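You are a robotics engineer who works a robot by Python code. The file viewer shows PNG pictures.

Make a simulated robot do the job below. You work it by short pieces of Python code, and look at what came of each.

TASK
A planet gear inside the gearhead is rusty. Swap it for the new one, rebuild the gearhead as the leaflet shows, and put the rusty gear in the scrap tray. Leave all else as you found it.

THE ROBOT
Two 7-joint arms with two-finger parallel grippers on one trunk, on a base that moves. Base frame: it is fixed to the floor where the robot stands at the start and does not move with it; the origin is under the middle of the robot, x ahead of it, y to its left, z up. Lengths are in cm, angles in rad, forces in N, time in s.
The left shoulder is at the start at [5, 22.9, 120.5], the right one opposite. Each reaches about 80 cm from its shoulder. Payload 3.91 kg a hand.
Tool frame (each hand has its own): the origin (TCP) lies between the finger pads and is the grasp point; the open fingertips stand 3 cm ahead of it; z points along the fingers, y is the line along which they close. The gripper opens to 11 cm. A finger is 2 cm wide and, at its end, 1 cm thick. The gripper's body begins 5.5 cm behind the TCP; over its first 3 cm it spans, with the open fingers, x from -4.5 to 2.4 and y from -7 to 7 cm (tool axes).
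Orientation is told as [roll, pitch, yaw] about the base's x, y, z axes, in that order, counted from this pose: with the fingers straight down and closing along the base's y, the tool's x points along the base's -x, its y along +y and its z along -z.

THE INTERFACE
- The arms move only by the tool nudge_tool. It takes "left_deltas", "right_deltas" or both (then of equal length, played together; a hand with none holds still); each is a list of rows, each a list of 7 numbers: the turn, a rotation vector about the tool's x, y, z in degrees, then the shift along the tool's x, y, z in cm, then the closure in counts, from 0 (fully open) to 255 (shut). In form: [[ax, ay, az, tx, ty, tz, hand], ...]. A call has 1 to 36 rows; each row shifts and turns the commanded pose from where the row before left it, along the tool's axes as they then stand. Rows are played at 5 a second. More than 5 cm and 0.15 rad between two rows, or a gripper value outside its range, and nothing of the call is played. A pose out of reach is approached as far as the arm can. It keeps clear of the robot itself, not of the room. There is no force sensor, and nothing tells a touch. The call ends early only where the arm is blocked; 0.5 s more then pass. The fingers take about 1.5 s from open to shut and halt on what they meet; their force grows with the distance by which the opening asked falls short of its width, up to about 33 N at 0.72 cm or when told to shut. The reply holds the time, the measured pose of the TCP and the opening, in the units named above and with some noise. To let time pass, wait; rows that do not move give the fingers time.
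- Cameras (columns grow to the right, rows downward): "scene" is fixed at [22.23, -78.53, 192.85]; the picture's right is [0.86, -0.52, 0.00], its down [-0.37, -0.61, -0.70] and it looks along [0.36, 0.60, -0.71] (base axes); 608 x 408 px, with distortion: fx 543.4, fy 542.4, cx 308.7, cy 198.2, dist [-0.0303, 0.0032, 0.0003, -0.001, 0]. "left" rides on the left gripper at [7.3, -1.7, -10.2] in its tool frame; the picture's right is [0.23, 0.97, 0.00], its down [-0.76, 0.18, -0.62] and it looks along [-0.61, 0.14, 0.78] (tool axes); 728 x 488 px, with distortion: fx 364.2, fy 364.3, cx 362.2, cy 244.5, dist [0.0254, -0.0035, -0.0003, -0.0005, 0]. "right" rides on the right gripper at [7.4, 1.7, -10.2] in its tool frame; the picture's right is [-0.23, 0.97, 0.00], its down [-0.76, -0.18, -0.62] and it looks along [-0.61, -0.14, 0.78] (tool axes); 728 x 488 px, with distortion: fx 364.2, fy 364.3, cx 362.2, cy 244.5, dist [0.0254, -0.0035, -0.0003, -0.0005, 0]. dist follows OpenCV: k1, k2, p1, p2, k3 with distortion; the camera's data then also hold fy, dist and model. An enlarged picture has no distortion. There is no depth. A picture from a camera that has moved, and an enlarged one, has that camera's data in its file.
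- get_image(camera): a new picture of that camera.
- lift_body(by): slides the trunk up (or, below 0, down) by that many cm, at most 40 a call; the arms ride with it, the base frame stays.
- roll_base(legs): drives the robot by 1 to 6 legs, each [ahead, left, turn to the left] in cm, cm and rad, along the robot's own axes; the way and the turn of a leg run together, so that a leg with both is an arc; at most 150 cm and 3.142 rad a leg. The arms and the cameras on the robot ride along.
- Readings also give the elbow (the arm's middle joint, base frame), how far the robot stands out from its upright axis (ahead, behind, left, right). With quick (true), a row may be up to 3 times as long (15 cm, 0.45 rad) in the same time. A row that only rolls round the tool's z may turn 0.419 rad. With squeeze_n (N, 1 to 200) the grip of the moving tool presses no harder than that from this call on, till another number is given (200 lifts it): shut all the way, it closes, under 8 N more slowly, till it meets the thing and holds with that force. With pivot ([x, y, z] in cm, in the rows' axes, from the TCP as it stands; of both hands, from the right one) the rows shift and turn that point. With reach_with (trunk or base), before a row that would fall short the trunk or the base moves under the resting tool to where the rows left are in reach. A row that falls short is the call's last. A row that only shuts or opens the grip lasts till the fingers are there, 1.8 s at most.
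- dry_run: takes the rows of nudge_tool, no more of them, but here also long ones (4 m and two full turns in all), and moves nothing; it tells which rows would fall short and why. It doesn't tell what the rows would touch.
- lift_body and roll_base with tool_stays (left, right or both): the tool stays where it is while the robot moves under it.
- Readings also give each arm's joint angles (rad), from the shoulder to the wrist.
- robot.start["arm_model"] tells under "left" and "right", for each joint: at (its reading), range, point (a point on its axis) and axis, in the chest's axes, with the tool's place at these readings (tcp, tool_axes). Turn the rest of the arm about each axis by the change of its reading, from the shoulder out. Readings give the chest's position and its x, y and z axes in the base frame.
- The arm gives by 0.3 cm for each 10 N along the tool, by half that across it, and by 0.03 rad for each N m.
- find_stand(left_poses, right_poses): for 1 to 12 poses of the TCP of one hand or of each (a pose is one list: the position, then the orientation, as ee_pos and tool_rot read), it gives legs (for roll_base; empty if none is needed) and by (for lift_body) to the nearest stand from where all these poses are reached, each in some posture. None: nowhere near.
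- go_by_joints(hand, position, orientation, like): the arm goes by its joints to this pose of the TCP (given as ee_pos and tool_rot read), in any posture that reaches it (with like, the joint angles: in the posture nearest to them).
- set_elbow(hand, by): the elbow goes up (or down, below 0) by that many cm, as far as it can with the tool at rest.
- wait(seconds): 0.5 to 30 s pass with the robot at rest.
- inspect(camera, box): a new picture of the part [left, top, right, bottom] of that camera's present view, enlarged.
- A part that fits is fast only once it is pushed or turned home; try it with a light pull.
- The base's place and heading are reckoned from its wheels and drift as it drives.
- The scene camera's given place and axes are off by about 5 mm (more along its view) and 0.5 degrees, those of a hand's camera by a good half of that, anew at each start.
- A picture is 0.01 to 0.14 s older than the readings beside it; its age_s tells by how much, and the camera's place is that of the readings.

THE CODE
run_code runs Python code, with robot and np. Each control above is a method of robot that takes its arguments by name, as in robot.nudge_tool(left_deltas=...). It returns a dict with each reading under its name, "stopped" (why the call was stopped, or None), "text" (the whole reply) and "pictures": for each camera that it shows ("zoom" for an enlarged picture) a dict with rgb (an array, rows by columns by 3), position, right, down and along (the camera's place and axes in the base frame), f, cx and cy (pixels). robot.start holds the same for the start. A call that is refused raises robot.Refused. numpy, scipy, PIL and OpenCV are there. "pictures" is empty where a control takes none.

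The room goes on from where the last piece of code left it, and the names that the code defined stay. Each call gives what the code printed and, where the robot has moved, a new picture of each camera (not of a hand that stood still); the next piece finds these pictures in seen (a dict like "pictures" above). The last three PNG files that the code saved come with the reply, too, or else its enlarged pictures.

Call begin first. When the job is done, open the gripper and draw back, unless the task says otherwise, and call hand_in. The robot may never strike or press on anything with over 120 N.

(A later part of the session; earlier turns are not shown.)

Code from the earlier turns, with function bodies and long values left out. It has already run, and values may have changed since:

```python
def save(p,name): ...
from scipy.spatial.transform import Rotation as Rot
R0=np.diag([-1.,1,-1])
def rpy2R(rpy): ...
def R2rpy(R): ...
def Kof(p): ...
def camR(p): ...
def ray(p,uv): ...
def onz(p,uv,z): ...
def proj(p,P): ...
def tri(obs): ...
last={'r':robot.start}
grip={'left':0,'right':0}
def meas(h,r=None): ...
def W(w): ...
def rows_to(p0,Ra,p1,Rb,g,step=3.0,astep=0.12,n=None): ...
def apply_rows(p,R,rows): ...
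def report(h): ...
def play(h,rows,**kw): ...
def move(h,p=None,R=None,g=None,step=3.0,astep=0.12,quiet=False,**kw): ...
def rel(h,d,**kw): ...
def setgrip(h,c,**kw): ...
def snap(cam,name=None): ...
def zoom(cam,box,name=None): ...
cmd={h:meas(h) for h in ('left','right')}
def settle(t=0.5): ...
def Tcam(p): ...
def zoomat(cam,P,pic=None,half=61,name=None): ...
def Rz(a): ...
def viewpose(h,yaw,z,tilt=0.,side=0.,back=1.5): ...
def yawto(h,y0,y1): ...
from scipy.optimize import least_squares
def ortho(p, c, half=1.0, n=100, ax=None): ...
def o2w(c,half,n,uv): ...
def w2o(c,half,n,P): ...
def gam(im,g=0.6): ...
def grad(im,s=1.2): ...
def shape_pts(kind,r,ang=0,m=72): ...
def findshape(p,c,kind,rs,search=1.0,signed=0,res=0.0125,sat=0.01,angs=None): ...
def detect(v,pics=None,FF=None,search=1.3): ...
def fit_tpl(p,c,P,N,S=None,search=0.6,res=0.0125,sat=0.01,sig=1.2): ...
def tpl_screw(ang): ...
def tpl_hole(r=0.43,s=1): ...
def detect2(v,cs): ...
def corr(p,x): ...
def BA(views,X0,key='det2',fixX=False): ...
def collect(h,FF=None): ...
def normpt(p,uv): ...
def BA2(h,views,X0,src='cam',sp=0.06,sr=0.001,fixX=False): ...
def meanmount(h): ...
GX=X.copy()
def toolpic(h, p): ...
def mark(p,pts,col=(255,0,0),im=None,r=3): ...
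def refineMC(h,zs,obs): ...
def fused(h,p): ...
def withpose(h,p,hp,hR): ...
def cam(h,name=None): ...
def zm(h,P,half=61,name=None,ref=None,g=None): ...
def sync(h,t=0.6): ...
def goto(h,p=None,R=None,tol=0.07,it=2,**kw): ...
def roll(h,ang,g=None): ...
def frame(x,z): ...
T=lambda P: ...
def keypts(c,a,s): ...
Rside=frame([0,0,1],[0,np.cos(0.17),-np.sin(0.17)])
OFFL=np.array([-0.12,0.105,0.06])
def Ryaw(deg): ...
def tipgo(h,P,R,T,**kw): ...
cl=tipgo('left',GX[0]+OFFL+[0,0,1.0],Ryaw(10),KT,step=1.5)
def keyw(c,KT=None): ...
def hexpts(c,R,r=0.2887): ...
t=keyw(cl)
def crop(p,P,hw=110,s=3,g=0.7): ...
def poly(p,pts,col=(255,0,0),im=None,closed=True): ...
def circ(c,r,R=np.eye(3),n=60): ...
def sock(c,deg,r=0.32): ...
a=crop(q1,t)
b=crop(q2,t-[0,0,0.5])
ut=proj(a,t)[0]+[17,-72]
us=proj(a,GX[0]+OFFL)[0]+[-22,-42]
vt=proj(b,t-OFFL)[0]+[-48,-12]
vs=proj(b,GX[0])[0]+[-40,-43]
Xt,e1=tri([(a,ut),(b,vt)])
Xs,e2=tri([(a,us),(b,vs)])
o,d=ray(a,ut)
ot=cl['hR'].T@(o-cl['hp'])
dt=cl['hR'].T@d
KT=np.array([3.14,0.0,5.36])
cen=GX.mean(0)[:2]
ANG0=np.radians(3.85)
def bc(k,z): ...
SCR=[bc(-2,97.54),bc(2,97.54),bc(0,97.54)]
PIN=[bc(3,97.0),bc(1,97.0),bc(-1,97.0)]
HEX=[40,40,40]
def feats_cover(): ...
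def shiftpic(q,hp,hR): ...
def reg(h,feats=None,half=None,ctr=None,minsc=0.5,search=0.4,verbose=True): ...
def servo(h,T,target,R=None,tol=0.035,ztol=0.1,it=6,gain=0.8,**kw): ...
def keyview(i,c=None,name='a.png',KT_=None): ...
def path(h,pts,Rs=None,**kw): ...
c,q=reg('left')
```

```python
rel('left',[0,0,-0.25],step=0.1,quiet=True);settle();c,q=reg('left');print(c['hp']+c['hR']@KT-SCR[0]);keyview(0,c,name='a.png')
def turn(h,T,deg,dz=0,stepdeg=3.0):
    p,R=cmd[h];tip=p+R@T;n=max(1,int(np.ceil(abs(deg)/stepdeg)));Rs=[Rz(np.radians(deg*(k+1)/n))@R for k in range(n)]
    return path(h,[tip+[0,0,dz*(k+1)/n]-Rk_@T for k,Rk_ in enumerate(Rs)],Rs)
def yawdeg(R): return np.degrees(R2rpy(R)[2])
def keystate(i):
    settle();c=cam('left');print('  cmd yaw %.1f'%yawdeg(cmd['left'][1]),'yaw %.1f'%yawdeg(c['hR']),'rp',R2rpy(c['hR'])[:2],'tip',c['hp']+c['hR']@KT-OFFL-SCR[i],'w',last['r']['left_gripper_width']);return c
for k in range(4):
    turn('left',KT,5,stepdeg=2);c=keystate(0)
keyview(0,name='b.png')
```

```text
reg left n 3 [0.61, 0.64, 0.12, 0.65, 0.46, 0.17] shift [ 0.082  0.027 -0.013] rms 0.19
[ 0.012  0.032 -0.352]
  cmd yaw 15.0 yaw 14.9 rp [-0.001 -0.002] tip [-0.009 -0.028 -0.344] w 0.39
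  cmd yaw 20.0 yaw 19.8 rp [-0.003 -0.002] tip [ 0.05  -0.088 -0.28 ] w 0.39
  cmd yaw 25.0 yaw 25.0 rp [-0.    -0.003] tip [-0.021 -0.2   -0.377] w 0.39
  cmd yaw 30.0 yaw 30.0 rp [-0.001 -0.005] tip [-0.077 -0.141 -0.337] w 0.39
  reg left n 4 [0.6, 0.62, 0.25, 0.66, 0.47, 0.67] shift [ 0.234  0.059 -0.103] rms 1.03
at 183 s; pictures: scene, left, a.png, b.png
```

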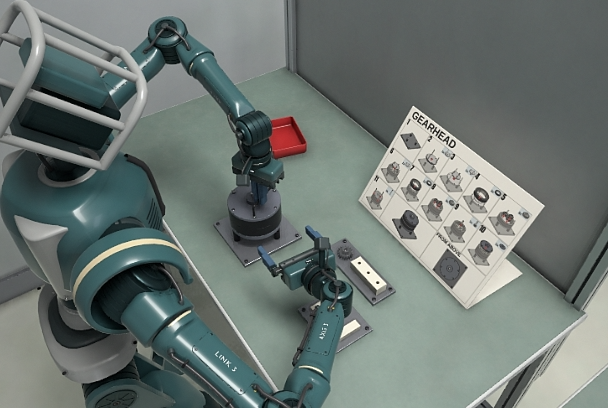

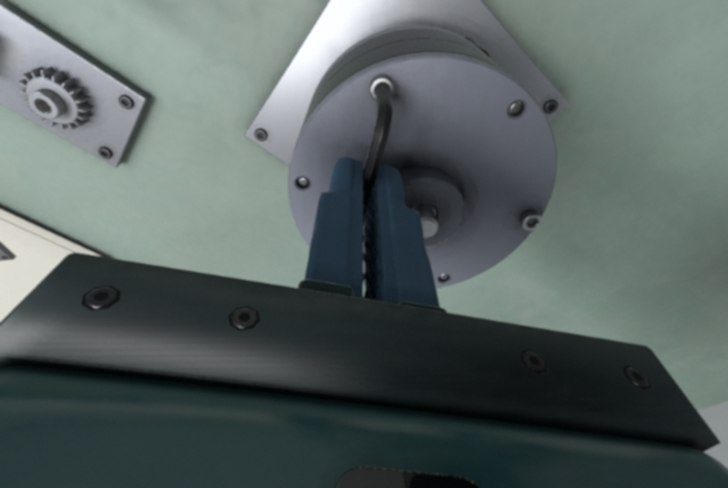

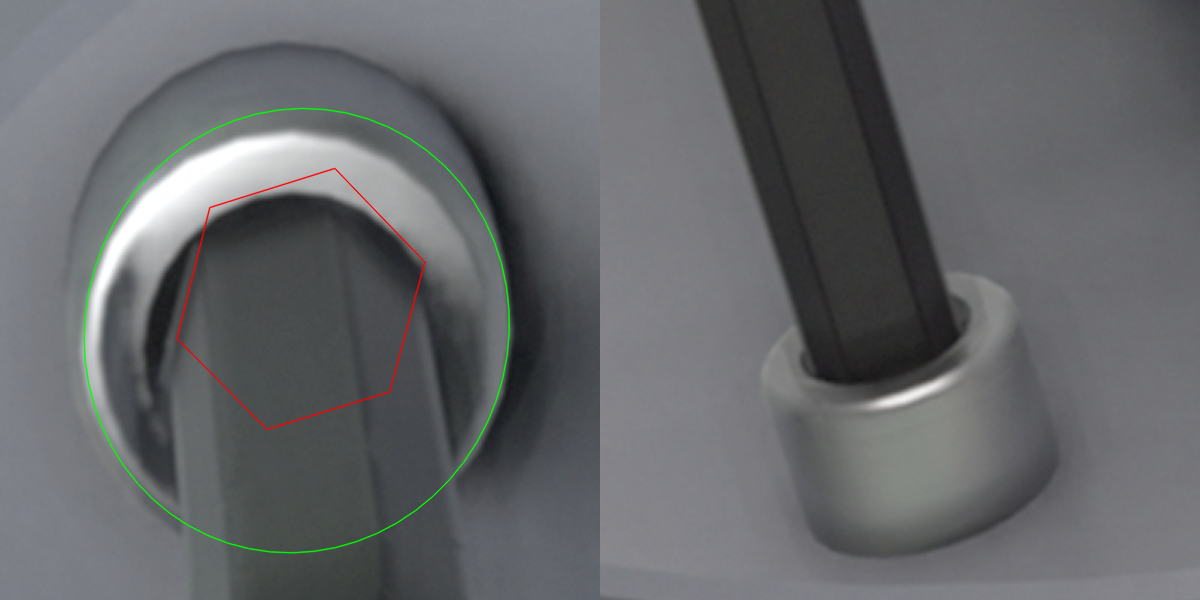

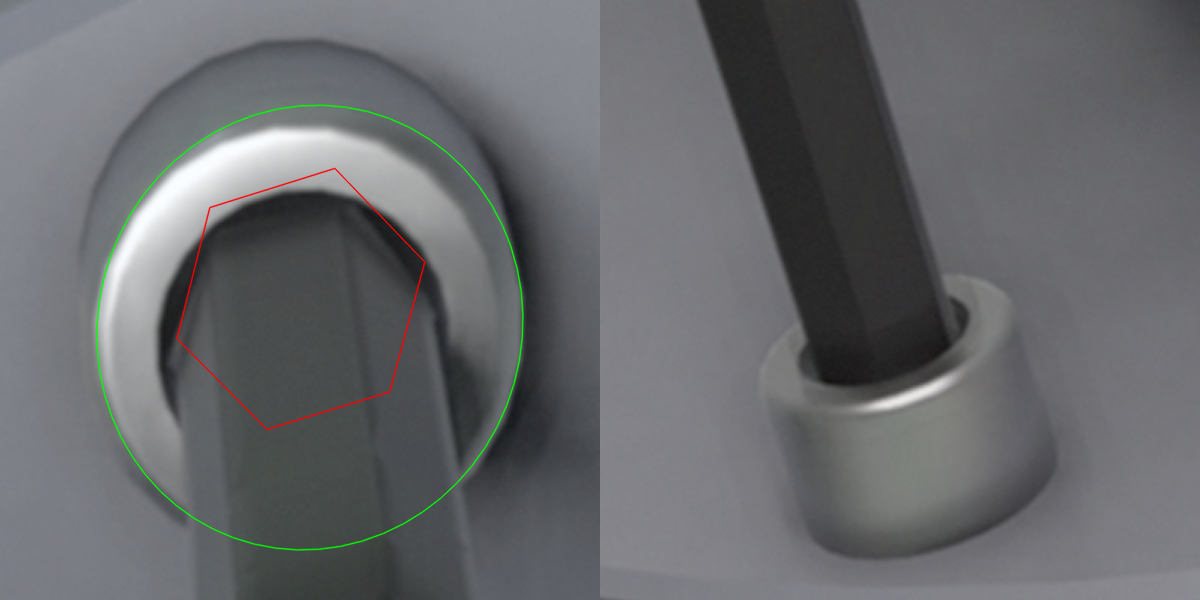

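```python
for k in range(6):
    if not turn('left',KT,5,stepdeg=2): break
    c=keystate(0)
    if last['r']['left_gripper_width']>0.55: break
keyview(0,name='b.png')
```

```text
cmd yaw 35.0 yaw 35.0 rp [ 0.001 -0.002] tip [-0.018 -0.142 -0.367] w 0.39
  cmd yaw 40.0 yaw 40.1 rp [ 0.    -0.006] tip [-0.019 -0.092 -0.345] w 0.39
  cmd yaw 45.0 yaw 45.1 rp [-0.001 -0.002] tip [ 0.069 -0.102 -0.318] w 0.39
  cmd yaw 50.0 yaw 50.0 rp [-0.004 -0.002] tip [ 0.01  -0.087 -0.31 ] w 0.39
  cmd yaw 55.0 yaw 55.1 rp [-0.003 -0.002] tip [ 0.082 -0.052 -0.375] w 0.39
  cmd yaw 60.0 yaw 60.0 rp [0.001 0.004] tip [-0.061 -0.085 -0.425] w 0.39
  reg left n 5 [0.58, 0.6, 0.68, 0.55, 0.35, 0.71] shift [0.148 0.007 0.002] rms 1.01
at 191 s; pictures: scene, left, b.png
```

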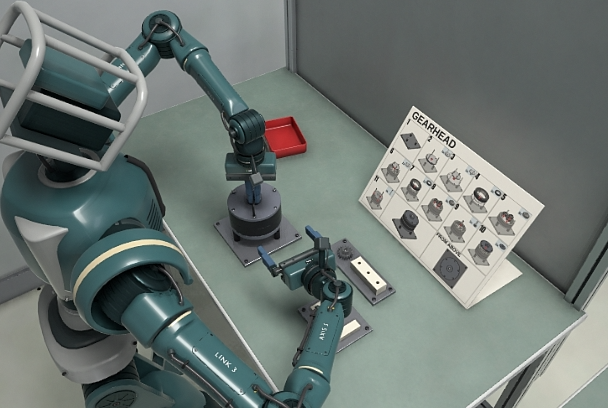

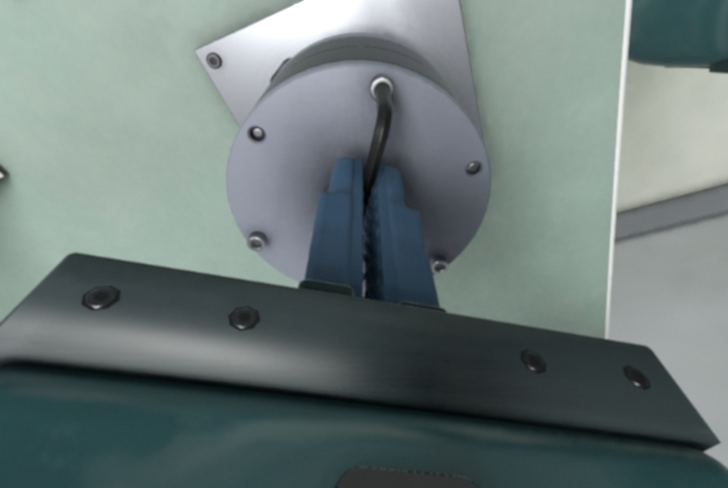

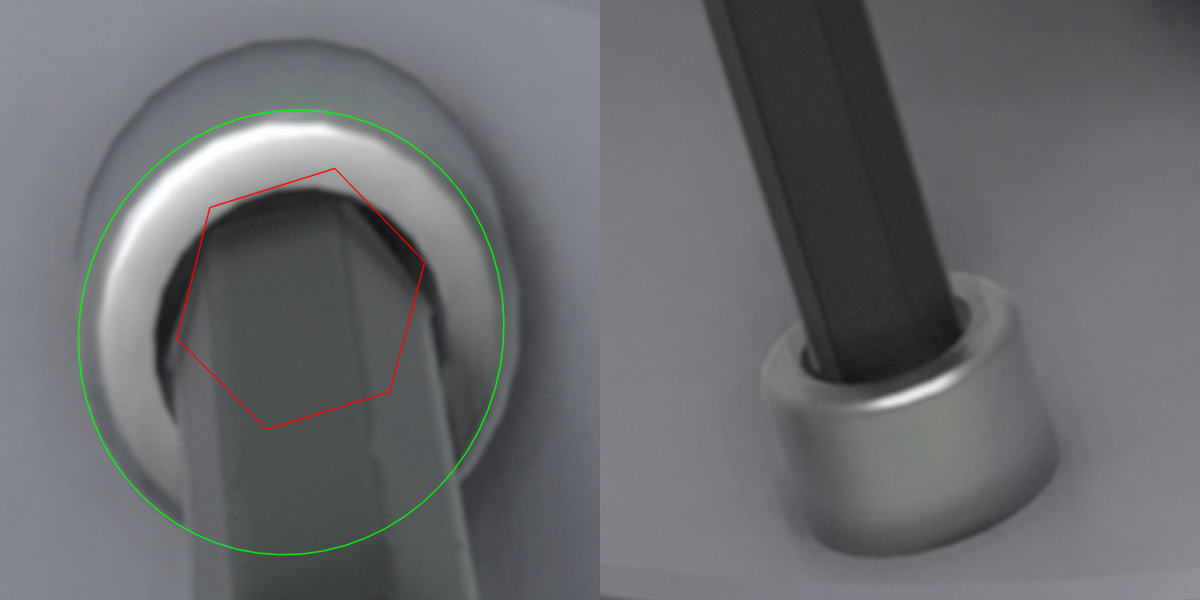

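```python
for k in range(4):
    if not turn('left',KT,25,dz=0.007,stepdeg=4): break
    c=keystate(0)
    if last['r']['left_gripper_width']>0.55: break
keyview(0,name='a.png')
turn('left',KT,-5);rel('left',[0,0,0.8],step=0.2,quiet=True);rel('left',[0,0,2],quiet=True);settle()
c=cam('left');q=zm('left',SCR[0]+OFFL,61,None,c)
print(findshape(q,SCR[0]+OFFL,'h',[0.26,0.277],0.3))
cr=cam('right');b=crop(zm('right',SCR[0],61,None,cr),SCR[0]+[0,0,0.3],hw=100)
save(np.hstack([gam(ortho(q,SCR[0]+OFFL,0.9,600)),b['rgb']]),'b.png')
```

```text
cmd yaw 85.0 yaw 85.1 rp [ 0.001 -0.   ] tip [-0.016 -0.065 -0.307] w 0.39
  cmd yaw 110.0 yaw 110.3 rp [-0.004 -0.003] tip [ 0.008 -0.024 -0.296] w 0.39
  cmd yaw 135.0 yaw 135.2 rp [-0.004 -0.   ] tip [-0.077 -0.058 -0.377] w 0.39
  cmd yaw 160.0 yaw 159.9 rp [-0.003  0.002] tip [-0.038 -0.231 -0.337] w 0.39
  reg left n 2 [0.59, 0.55, None, 0.36, None, None] shift [ 0.106  0.023 -0.043] rms 0.04
(array([56.551,  4.414, 97.6  ]), np.float64(0.25548039881977247), np.float64(0.07802516931037412), 0.801325261592865)
at 203 s; pictures: scene, left, a.png, b.png
```

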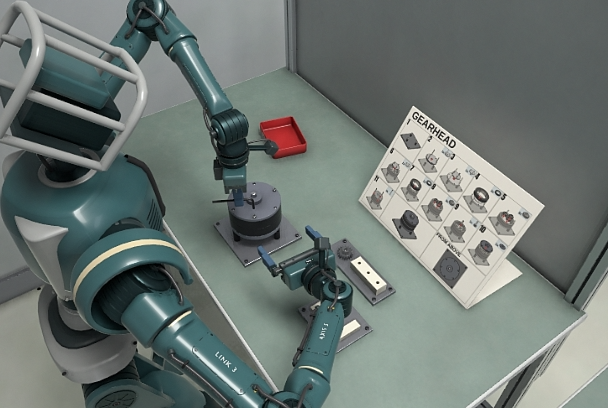

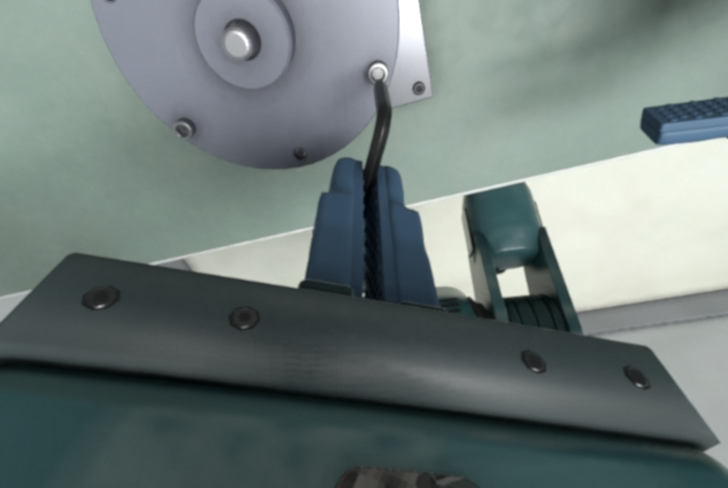

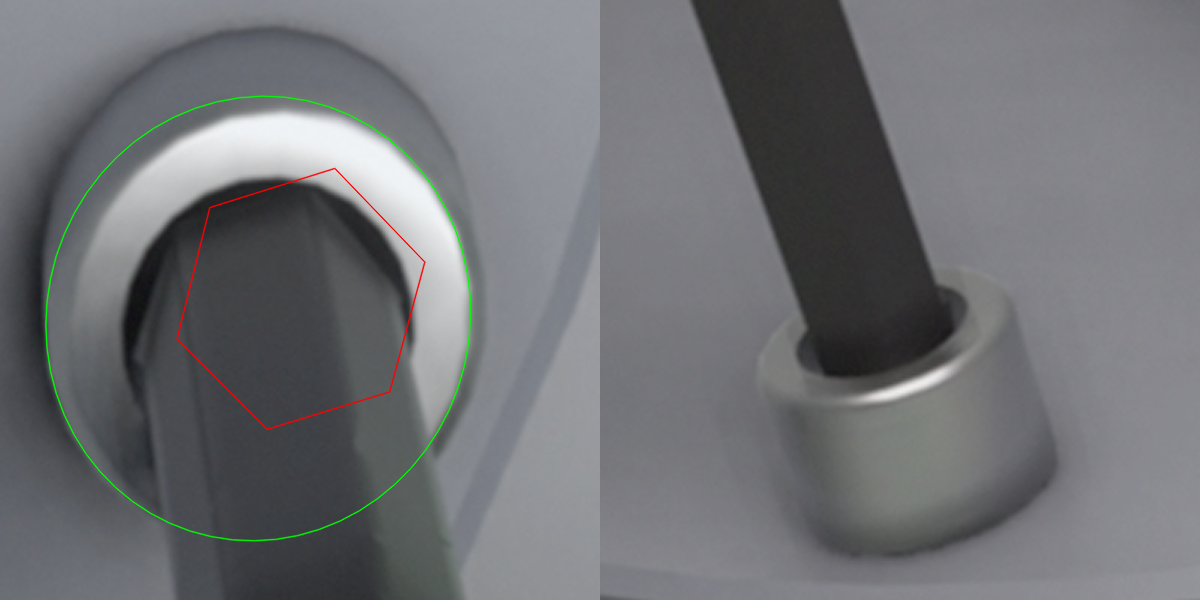

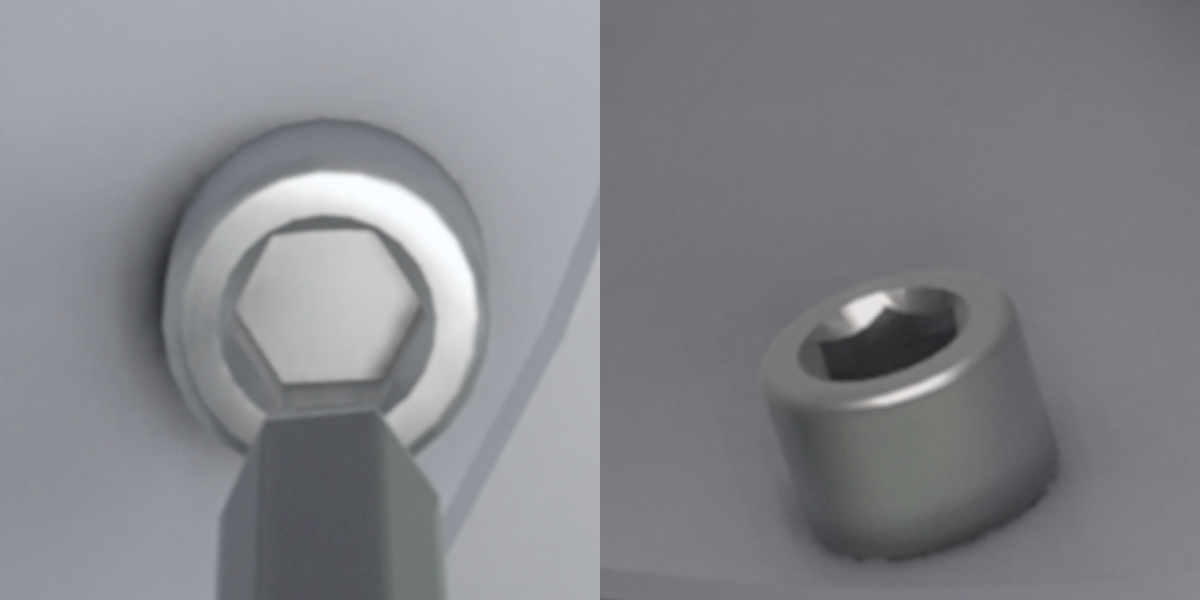

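```python
def findtip(q):
    # tip's outline in a frame fixed to the tool (x,y flipped so that z is up)
    qt=withpose('left',q,np.zeros(3),R0);c=R0@KT
    P=[];N=[]
    for a,ss in ((150,np.linspace(-.5,.5,12)),(210,np.linspace(-.5,.5,12)),(90,np.linspace(-.5,.5,8)),(270,np.linspace(-.5,.5,8))):
        a=np.radians(a);n=np.array([np.cos(a),np.sin(a)]);t=np.array([-n[1],n[0]])
        for s in ss:P.append(0.25*n+0.25*s*t);N.append(n)
    X,s=fit_tpl(qt,c,np.array(P[:24]),np.array(N[:24]),search=0.15,res=0.008,sig=1.5)
    return R0@X,s
def findhead(q,c,yaw,span=105):
    a=np.radians(yaw+180+np.linspace(-span,span,50));n=np.c_[np.cos(a),np.sin(a)]
    P=np.vstack([0.325*n,0.452*n]);N=np.vstack([n,n]);S=np.r_[np.ones(50),-np.ones(50)]
    return fit_tpl(q,c,P,N,S,search=0.4,res=0.008,sig=1.5)
def keylook(i,zs,name=None,upd=True):
    global KT
    c=cam('left');t=c['hp']+c['hR']@KT;q=zm('left',t,61,None,c)
    if upd:
        K2,s=findtip(q)
        if s>0.6: KT=K2
    else: s=0
    t=c['hp']+c['hR']@KT
    X,s2=findhead(q,np.r_[(SCR[i]+OFFL)[:2],zs+OFFL[2]],yawdeg(c['hR']))
    e=t-X;print('  KT',KT,round(s,2),'head',X-SCR[i],round(s2,2),'err',e)
    if name:
        a=crop(q,t,hw=100,s=2);ia=poly(a,hexpts(t,c['hR']));poly(a,circ(X,0.452),(0,255,0),ia)
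        cr=cam('right');b=crop(zm('right',SCR[i],61,None,cr),np.r_[SCR[i][:2],zs+0.2],hw=67,s=3)
        save(np.hstack([ia,b['rgb'][:400,:400]]),name)
    return e,c
def keyalign(i,yaw,zs=97.6,it=6):
    top=np.r_[(SCR[i]+OFFL)[:2],zs+OFFL[2]];R=Ryaw(yaw)
    tipgo('left',top+[0,0,1.2],R,KT,it=1)
    keylook(i,zs)
    rel('left',[0,0,-0.8],step=0.4,quiet=True)
    for k in range(it+1):
        settle();e,c=keylook(i,zs,'a.png',upd=False)
        if np.hypot(*e[:2])<0.045 or k==it: break
        rel('left',[-0.8*e[0],-0.8*e[1],-0.5*(e[2]-0.35)],quiet=True)
    return e
def keydown(i,e,zs=97.6,depth=0.25):
    rel('left',[-0.5*e[0],-0.5*e[1],-e[2]-depth],step=0.1,quiet=True);settle();return keylook(i,zs,'b.png',upd=False)[0]
HEX[0]=3
rel('left',[0,0,2],quiet=True);roll('left',np.radians(145));sync('left')
tipgo('left',SCR[1]+OFFL+[0,0,4],Ryaw(10),KT,it=0)
e=keyalign(1,10)
```

```text
left at [ 58.849  15.11  106.807] rpy [-0.001 -0.002  0.177] e [-0.118  0.021 -0.153] ea [-0.001 -0.002  0.002] w 0.39 q7 -1.693
left at [ 58.846  15.204 104.122] rpy [-0.001 -0.002  0.177] e [-0.121  0.114 -0.098] ea [-0.001 -0.002  0.003] w 0.39 q7 -1.679
  KT [ 3.151 -0.057  5.36 ] 0.74 head [-0.15  0.03  0.12] 0.51 err [-0.081  0.119  1.097]
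  KT [ 3.151 -0.057  5.36 ] 0 head [-0.026  0.025  0.12 ] 0.46 err [-0.089  0.112  0.583]
  KT [ 3.151 -0.057  5.36 ] 0 head [-0.072  0.115  0.12 ] 0.54 err [-0.016 -0.048  0.422]
  KT [ 3.151 -0.057  5.36 ] 0 head [-0.088  0.077  0.12 ] 0.54 err [0.028 0.047 0.313]
  KT [ 3.151 -0.057  5.36 ] 0 head [-0.197  0.012  0.12 ] 0.53 err [-0.019 -0.045  0.437]
  KT [ 3.151 -0.057  5.36 ] 0 head [-0.196  0.013  0.12 ] 0.54 err [-0.021 -0.046  0.432]
  KT [ 3.151 -0.057  5.36 ] 0 head [-0.135  0.16   0.12 ] 0.53 err [-0.034 -0.058  0.392]
  KT [ 3.151 -0.057  5.36 ] 0 head [-0.109  0.088  0.12 ] 0.53 err [-0.002  0.071  0.322]
at 217 s; pictures: scene, left, a.png
```

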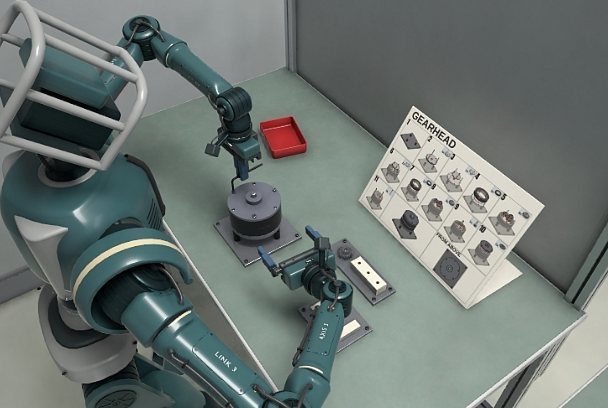

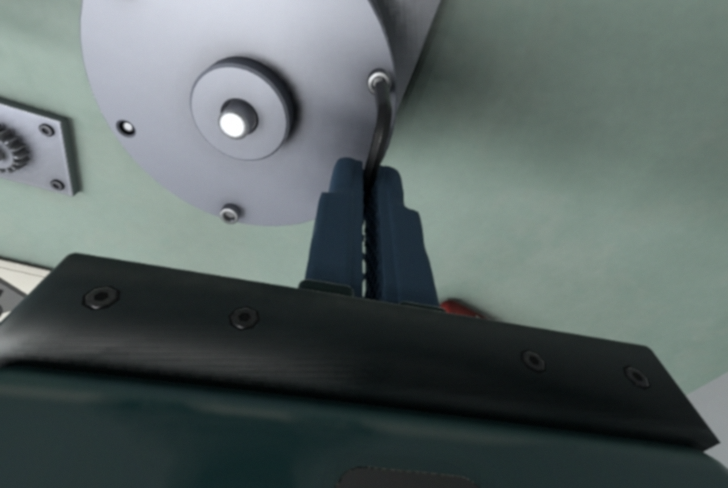

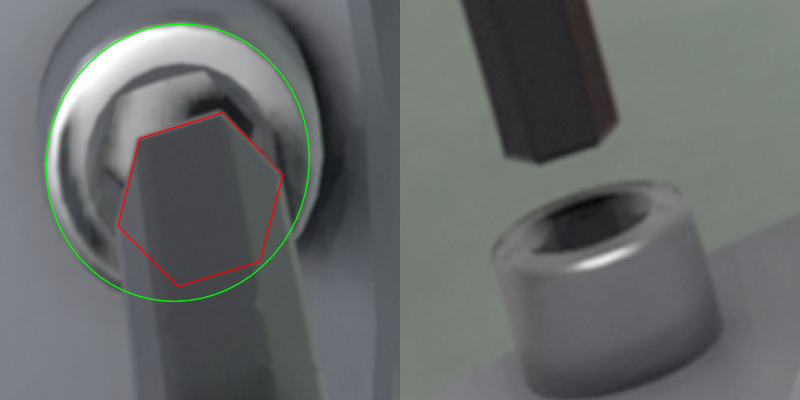

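```python
e=keydown(1,e)
```

```text
KT [ 3.151 -0.057  5.36 ] 0 head [-0.112  0.087  0.12 ] 0.62 err [ 0.025  0.051 -0.457]
at 219 s; pictures: scene, left, b.png
```

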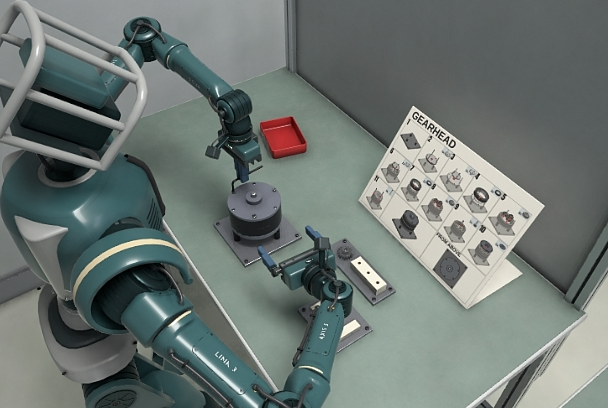

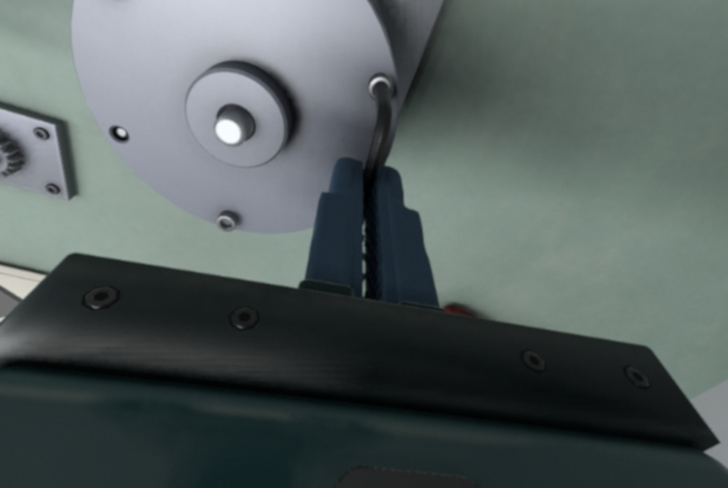

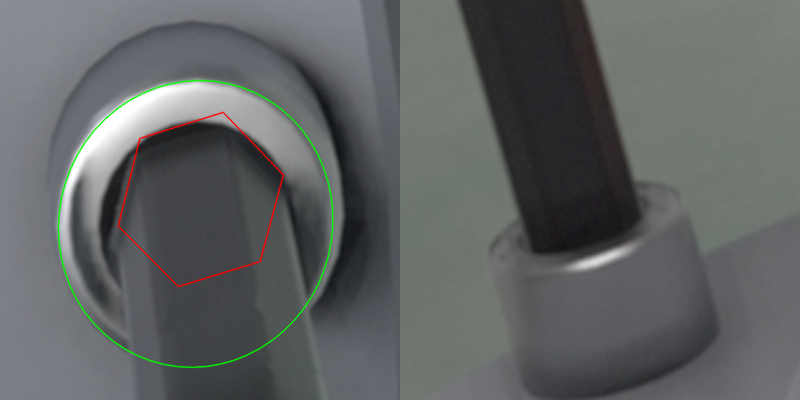

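```python
def loosen(i,total=150):
    for d in [10,10,10]+[30]*int((total-30)/30):
        if not turn('left',KT,d,dz=d/3600,stepdeg=2 if d<15 else 4): return False
        c=keystate(i)
        if last['r']['left_gripper_width']>0.55: return False
    turn('left',KT,-4);rel('left',[0,0,0.8],step=0.2,quiet=True);rel('left',[0,0,2.5],quiet=True);settle()
    return True
def hexangle(h,i,z=97.54,off=0):
    c=cam(h);P=np.r_[SCR[i][:2],z]+off;q=zm(h,P,61,None,c);X,r,a,s=findshape(q,P,'h',[0.255,0.277],0.4);print('hex',i,X,r,np.degrees(a)%60,s);return q,np.degrees(a)%60
if loosen(1):
    q,HEX[1]=hexangle('left',1,off=OFFL)
    rel('left',[0,0,2],quiet=True);roll('left',np.radians(146));sync('left')
    tipgo('left',SCR[2]+OFFL+[0,0,4],Ryaw(10),KT,it=0)
    e=keyalign(2,10,it=4);e=keydown(2,e,depth=0.3)
```

```text
cmd yaw 20.0 yaw 19.8 rp [0.002 0.005] tip [ 0.024 -0.012 -0.324] w 0.39
  cmd yaw 30.0 yaw 29.9 rp [-0.001  0.002] tip [ 0.125 -0.068 -0.235] w 0.39
  cmd yaw 40.0 yaw 39.9 rp [0.004 0.003] tip [ 0.002 -0.064 -0.307] w 0.39
  cmd yaw 70.0 yaw 69.8 rp [0.007 0.002] tip [ 0.122 -0.001 -0.308] w 0.39
  cmd yaw 100.0 yaw 100.1 rp [ 0.002 -0.003] tip [-0.022 -0.009 -0.2  ] w 0.39
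  cmd yaw 130.0 yaw 129.7 rp [ 0.    -0.003] tip [ 0.041  0.086 -0.292] w 0.39
  cmd yaw 160.0 yaw 159.7 rp [-0.005 -0.002] tip [-0.033  0.123 -0.371] w 0.39
hex 1 [55.968 14.512 97.6  ] 0.2540061598124958 5.344866844951859 0.821851372718811
left at [ 67.93   10.738 107.213] rpy [-0.003 -0.003  0.176] e [-0.056  0.018  0.253] ea [-0.003 -0.003  0.002] w 0.39 q7 -1.866
left at [ 68.087  10.627 104.088] rpy [0.003 0.003 0.176] e [ 0.102 -0.093 -0.132] ea [0.002 0.003 0.001] w 0.39 q7 -1.861
  KT [ 3.158 -0.022  5.36 ] 0.74 head [0.011 0.038 0.12 ] 0.49 err [-0.06   0.016  1.077]
  KT [ 3.158 -0.022  5.36 ] 0 head [-0.006  0.063  0.12 ] 0.54 err [-0.051  0.147  0.334]
  KT [ 3.158 -0.022  5.36 ] 0 head [-0.039  0.051  0.12 ] 0.48 err [-0.064  0.025  0.328]
  KT [ 3.158 -0.022  5.36 ] 0 head [ 0.014 -0.008  0.12 ] 0.58 err [-0.009  0.011  0.222]
  KT [ 3.158 -0.022  5.36 ] 0 head [-0.06  -0.003  0.12 ] 0.63 err [ 0.032 -0.013 -0.173]
at 251 s; pictures: scene, left, a.png, b.png
```

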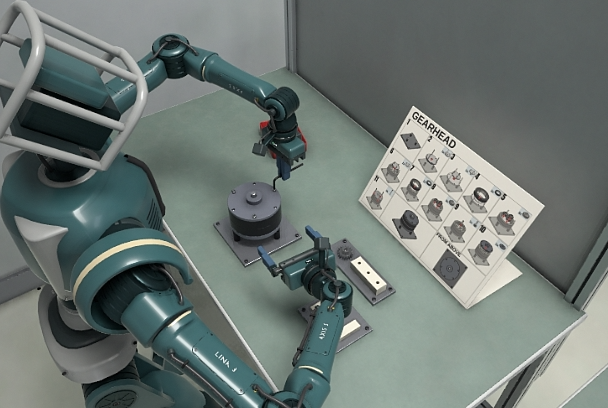

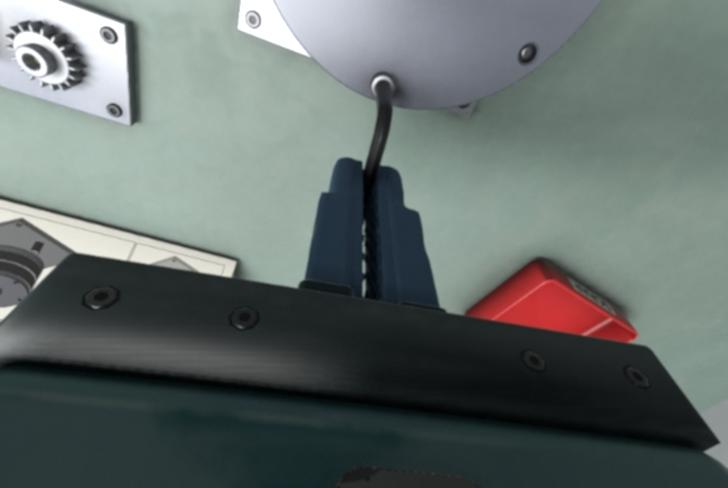

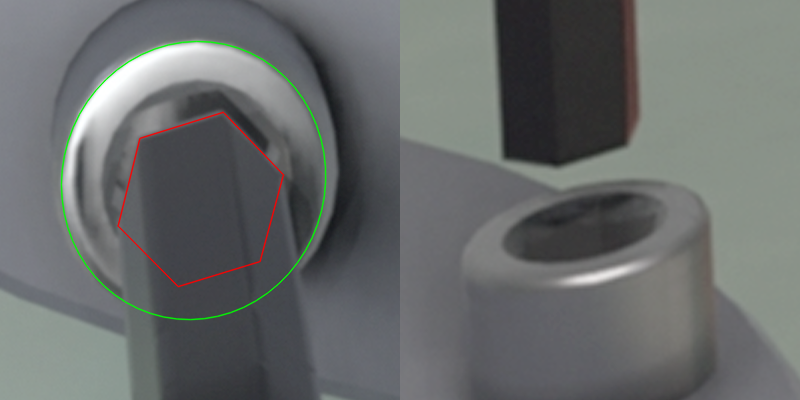

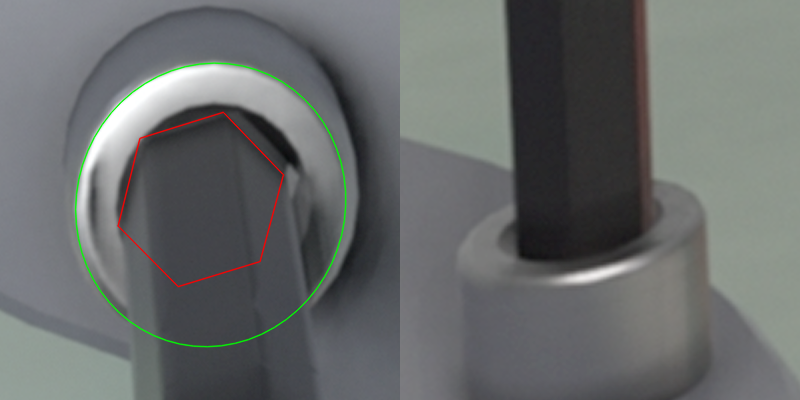

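```python
rel('left',[0,0,-0.2],step=0.1,quiet=True);settle();e,c=keylook(2,97.6,'a.png',upd=False)
if e[2]<-0.25 and loosen(2):
    q,HEX[2]=hexangle('left',2,off=OFFL);save(gam(ortho(q,SCR[2]+OFFL,0.9,300)),'b.png')
    rel('left',[0,0,3],quiet=True);roll('left',np.radians(146));sync('left')
```

```text
KT [ 3.158 -0.022  5.36 ] 0 head [-0.052 -0.014  0.12 ] 0.65 err [ 0.031 -0.011 -0.478]
  cmd yaw 20.0 yaw 19.6 rp [0.    0.006] tip [ 0.261 -0.098 -0.336] w 0.39
  cmd yaw 30.0 yaw 29.6 rp [0.004 0.008] tip [ 0.174 -0.094 -0.329] w 0.39
  cmd yaw 40.0 yaw 39.7 rp [-0.001  0.006] tip [ 0.15  -0.179 -0.357] w 0.39
  cmd yaw 70.0 yaw 69.7 rp [0.002 0.001] tip [ 0.167 -0.025 -0.302] w 0.39
  cmd yaw 100.0 yaw 99.9 rp [ 0.006 -0.004] tip [ 0.149  0.024 -0.331] w 0.39
  cmd yaw 130.0 yaw 129.9 rp [ 0.003 -0.009] tip [ 0.068 -0.114 -0.296] w 0.39
  cmd yaw 160.0 yaw 160.2 rp [-0.001 -0.005] tip [-0.03  -0.155 -0.236] w 0.39
hex 2 [65.017  9.982 97.6  ] 0.2477108484996513 6.395201316290456 0.8362749814987183
at 274 s; pictures: scene, left, a.png, b.png
```

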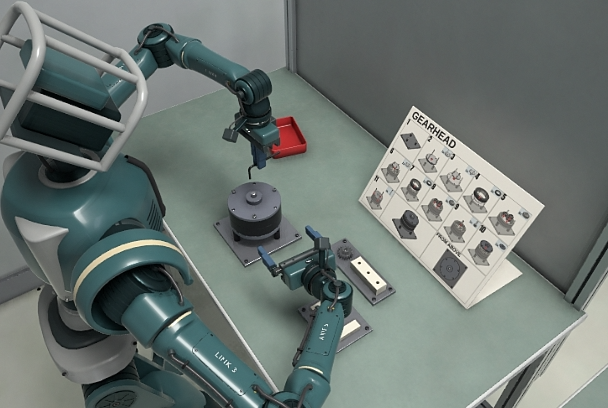

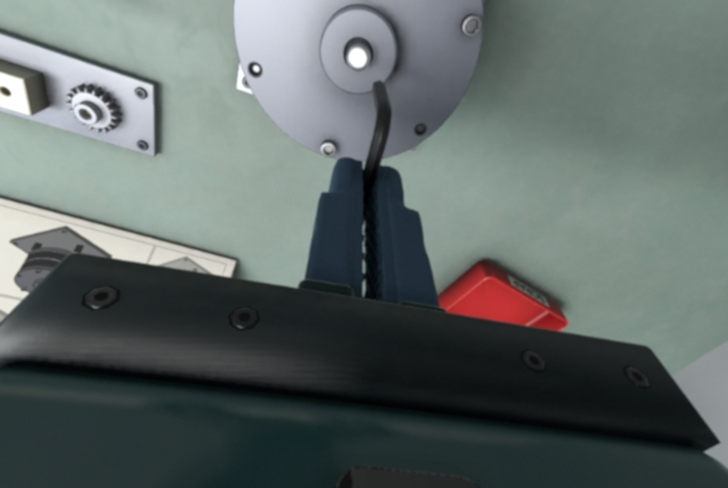

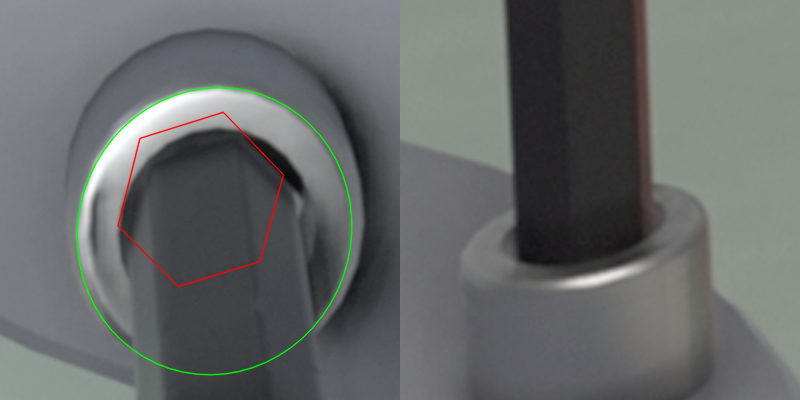

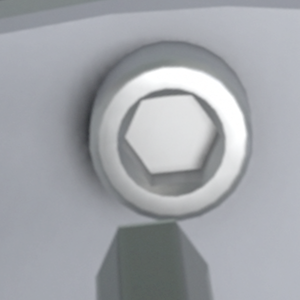

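```python
move('left',[60,28,112],[0,0,0])
RsideL=frame([0,0,1],[0.0,-np.cos(0.1),-np.sin(0.1)])
print(robot.dry_run(left_deltas=[[float(x) for x in w] for w in rows_to(*cmd['left'],np.array([53.,29,100]),RsideL,255)])['text'])
cl=goto('left',[53,29,100],RsideL,it=0)
move('right',[59,-14,110],Rside);c=goto('right',[70,-16,99],[0,0,0],it=1)
g1=zm('right',[75,-15,87],150,'a.png',c,0.7)
c=goto('right',[73,-14,99],[0,0,-1.5],it=1)
g2=zm('right',[75,-15,87],150,'b.png',c,0.7)
```

```text
left p [ 59.9   27.89 111.92] rpy [-0.003  0.002 -0.006] err [-0.1  -0.11 -0.08] aerr [-0.003  0.002 -0.006] w 0.38 q [ 1.901  1.04  -1.616  1.972 -1.319  1.723 -2.204]
every row is in reach
left at [53.04  29.035 99.919] rpy [0.042 1.47  1.61 ] e [ 0.04   0.035 -0.081] ea [ 0.001  0.004 -0.002] w 0.38 q7 -2.124
right p [ 58.92 -14.13 109.86] rpy [-0.014  1.398 -1.583] err [-0.08 -0.13 -0.14] aerr [-0.003  0.002  0.002] w 11.0 q [ 0.915  1.269 -1.052  1.977 -0.408  0.906 -1.473]
right at [ 69.986 -16.008  98.976] rpy [ 0.003 -0.002  0.002] e [-0.014 -0.008 -0.024] ea [ 0.003 -0.002  0.002] w 11.0 q7 -2.227
right at [ 73.072 -13.973  99.1  ] rpy [-0.001  0.001 -1.501] e [0.072 0.027 0.1  ] ea [ 0.     0.001 -0.001] w 11.0 q7 -0.78
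at 292 s; pictures: scene, right, left, a.png, b.png
```

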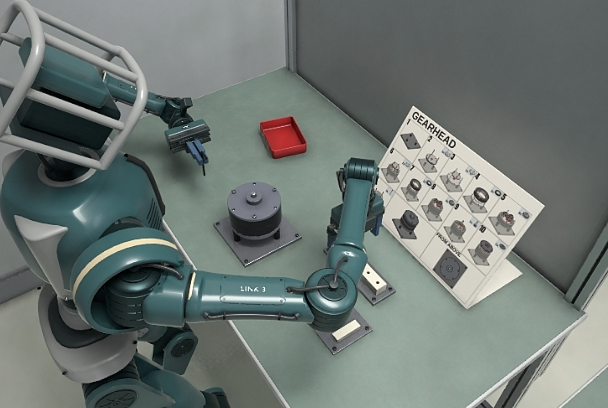

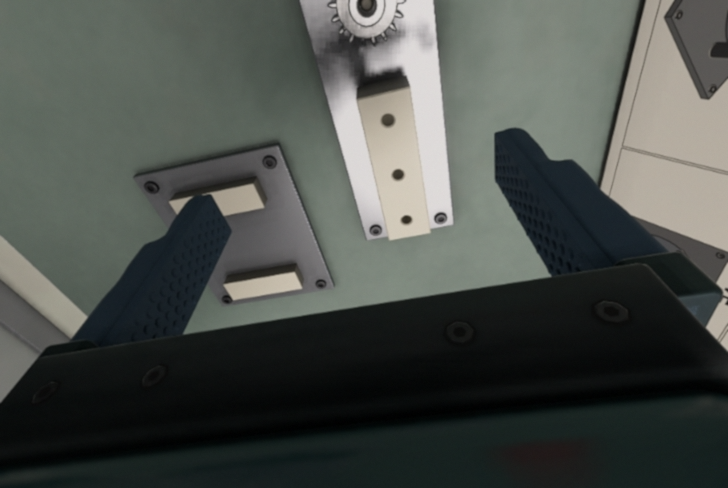

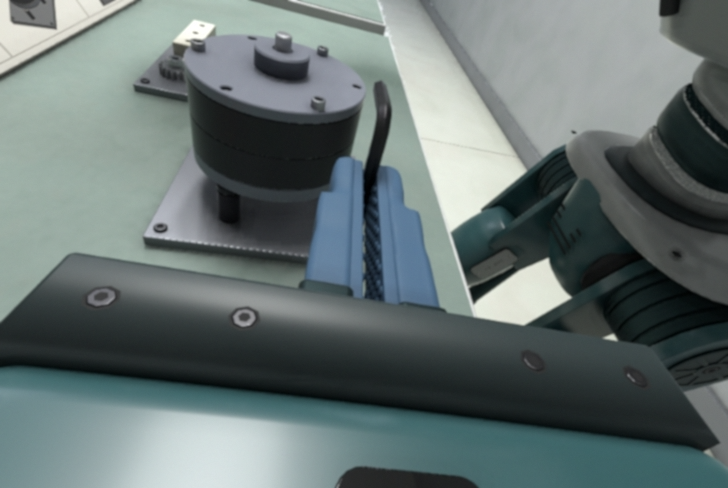

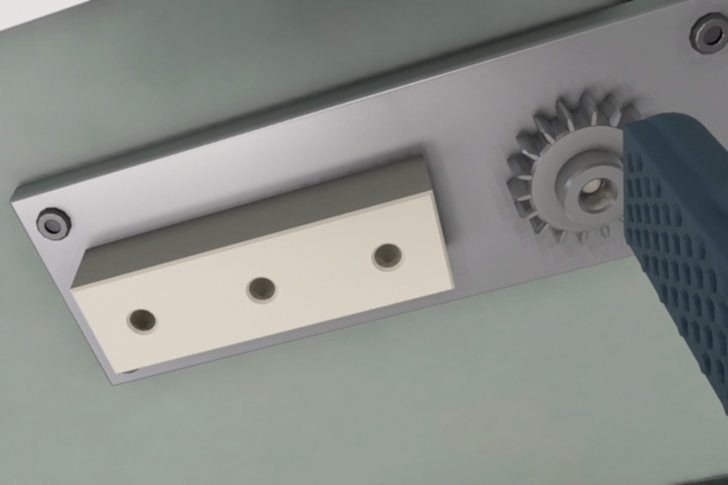

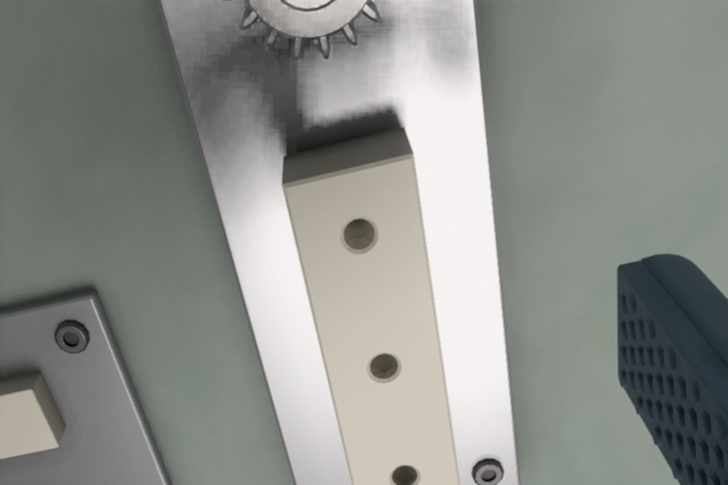

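```python
BH=[]
for a,b in [((388,257),(359,236)),((262,290),(384,368)),((142,321),(404,477))]:
    X,e=tri([(g1,a),(g2,b)]);print(X,e);BH.append(X)
print('block base',tri([(g1,(424,156)),(g2,(285,156))]),'top',tri([(g1,(433,191)),(g2,(283,186))]))
c=goto('right',[74.5,-7,96],[0,0,-1.5],it=1);g3=zm('right',[74.8,-9,86.5],70,'a.png',c,0.8)
c=goto('right',[72,-9,96],[0,0,0],it=1);g4=zm('right',[74.8,-9,86.5],70,'b.png',c,0.8)
setgrip('right',W(2.0))
move('right',[68,-5,108],[0,0,0]);move('right',SCR[0]+[0,0,9],[0,0,0]);roll('right',4.3);c=goto('right',[SCR[0][0],SCR[0][1],101.6],Rz(-4.3)@R0)
print(last['r']['text'])
```

```text
[ 74.887 -14.417  88.284] [0.011, 0.011]
[ 75.125 -17.884  88.275] [0.012, 0.012]
[ 75.351 -21.357  88.247] [0.001, 0.001]
block base (array([ 73.357, -13.004,  86.029]), [0.007, 0.007]) top (array([ 73.327, -13.027,  88.249]), [0.027, 0.027])
right at [74.697 -7.071 96.033] rpy [-0.001  0.001 -1.5  ] e [ 0.197 -0.071  0.033] ea [ 0.001  0.001 -0.   ] w 11.0 q7 -0.752
right at [71.988 -9.013 96.089] rpy [ 0.001 -0.002 -0.   ] e [-0.012 -0.013  0.089] ea [ 0.001 -0.002 -0.   ] w 11.0 q7 -2.176
right width 1.95
right p [ 67.9   -5.17 108.1 ] rpy [ 0.002 -0.003  0.002] err [-0.1  -0.17  0.1 ] aerr [ 0.002 -0.003  0.002] w 1.95 q [ 1.585  0.41  -1.389  1.555 -1.564  1.758 -1.988]
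right p [ 56.54   4.36 106.31] rpy [ 0.    -0.003  0.   ] err [-0.129 -0.056 -0.23 ] aerr [ 0.    -0.003  0.   ] w 1.95 q [ 1.559  0.213 -1.408  1.817 -1.546  1.731 -1.531]
right at [ 56.706   4.285 101.562] rpy [0.001 0.001 1.984] e [ 0.037 -0.131 -0.038] ea [-0.001  0.     0.001] w 1.95 q7 2.758
time: 310.4
left_ee_pos: [53.03, 28.93, 99.91]
left_tool_rot: [0.037, 1.47, 1.603]
left_gripper_width: 0.38
left_joint angles: [1.187, 1.468, -1.772, 1.801, -0.075, 1.194, -2.124]
left_elbow: [29.0, 55.48, 117.99]
right_ee_pos: [56.73, 4.31, 101.51]
right_tool_rot: [0.0, 0.001, 1.986]
right_gripper_width: 1.95
right_joint angles: [1.566, 0.227, -1.559, 1.822, -1.574, 1.585, 2.758]
right_elbow: [55.76, -25.41, 120.25]
trunk travel left (down, up): [-42.5, 7.8]
robot x, y, heading: [19.74, 1.71, 0.004]
stands out: [43.0, 29.5, 59.2, 32.6]
chest position: [19.73, 2.03, 120.35]
chest axes: [[1.0, 0.0062, 0.0], [-0.0062, 1.0, 0.0], [0.0, 0.0, 1.0]]
at 310 s; pictures: scene, right, a.png, b.png
```

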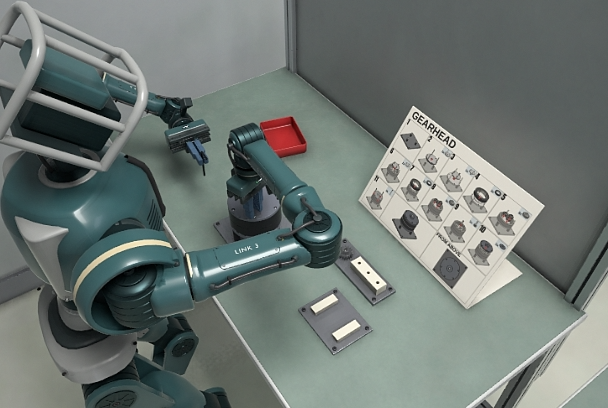

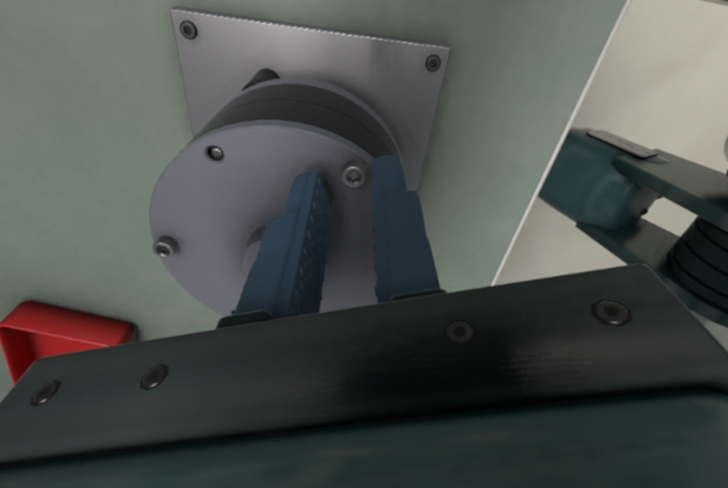

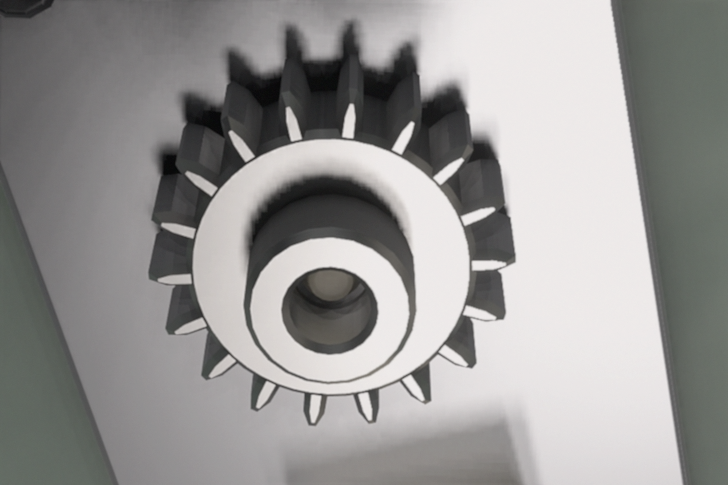

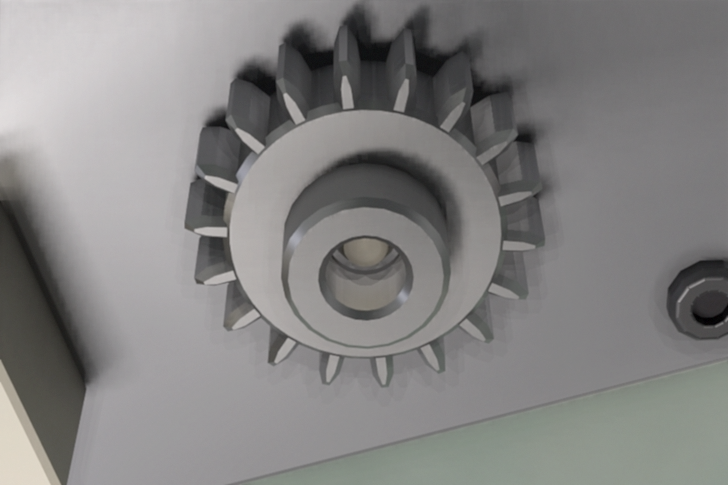

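```python
def sideview(P,half=61,name='a.png',g=0.8):
    c=cam('left');return zm('left',np.array(P)+OFFL,half,name,c,g)
def headerr(i,z):
    c=cam('right');P=np.r_[SCR[i][:2],z];q=zm('right',P,61,None,c)
    Pc,Nc,_=tpl_hole(0.325);P2,N2,_=tpl_hole(0.452)
    X,s=fit_tpl(q,P,np.vstack([Pc,P2]),np.vstack([Nc,N2]),np.r_[np.ones(72),-np.ones(72)],search=0.4,res=0.008,sig=1.5)
    ax=c['hp']+c['hR'][:,2]*(z-c['hp'][2])/c['hR'][2,2]
    print('  head',X-P,round(s,2),'axis err',ax-X,'tips z',c['hp'][2]-3);return ax-X,q,c
e,q,c=headerr(0,97.63)
rel('right',[-e[0],-e[1],100.45-c['hp'][2]],step=0.4,quiet=True);settle();e,q,c=headerr(0,97.63)
rel('right',[-e[0]*.7,-e[1]*.7,100.15-c['hp'][2]],step=0.2,quiet=True);settle();e,q,c=headerr(0,97.63)
s0=sideview(SCR[0],name=None);save(np.hstack([gam(q['rgb']),gam(s0['rgb'])]),'a.png')
```

```text
head [-0.07  -0.089  0.   ] 0.65 axis err [ 0.105 -0.047  0.   ] tips z 98.56214092665223
  head [-0.084 -0.031  0.   ] 0.66 axis err [-0.014 -0.033  0.   ] tips z 97.40675779727755
  head [-0.027 -0.058  0.   ] 0.63 axis err [0.026 0.001 0.   ] tips z 97.17245901025832
at 313 s; pictures: scene, right, a.png
```

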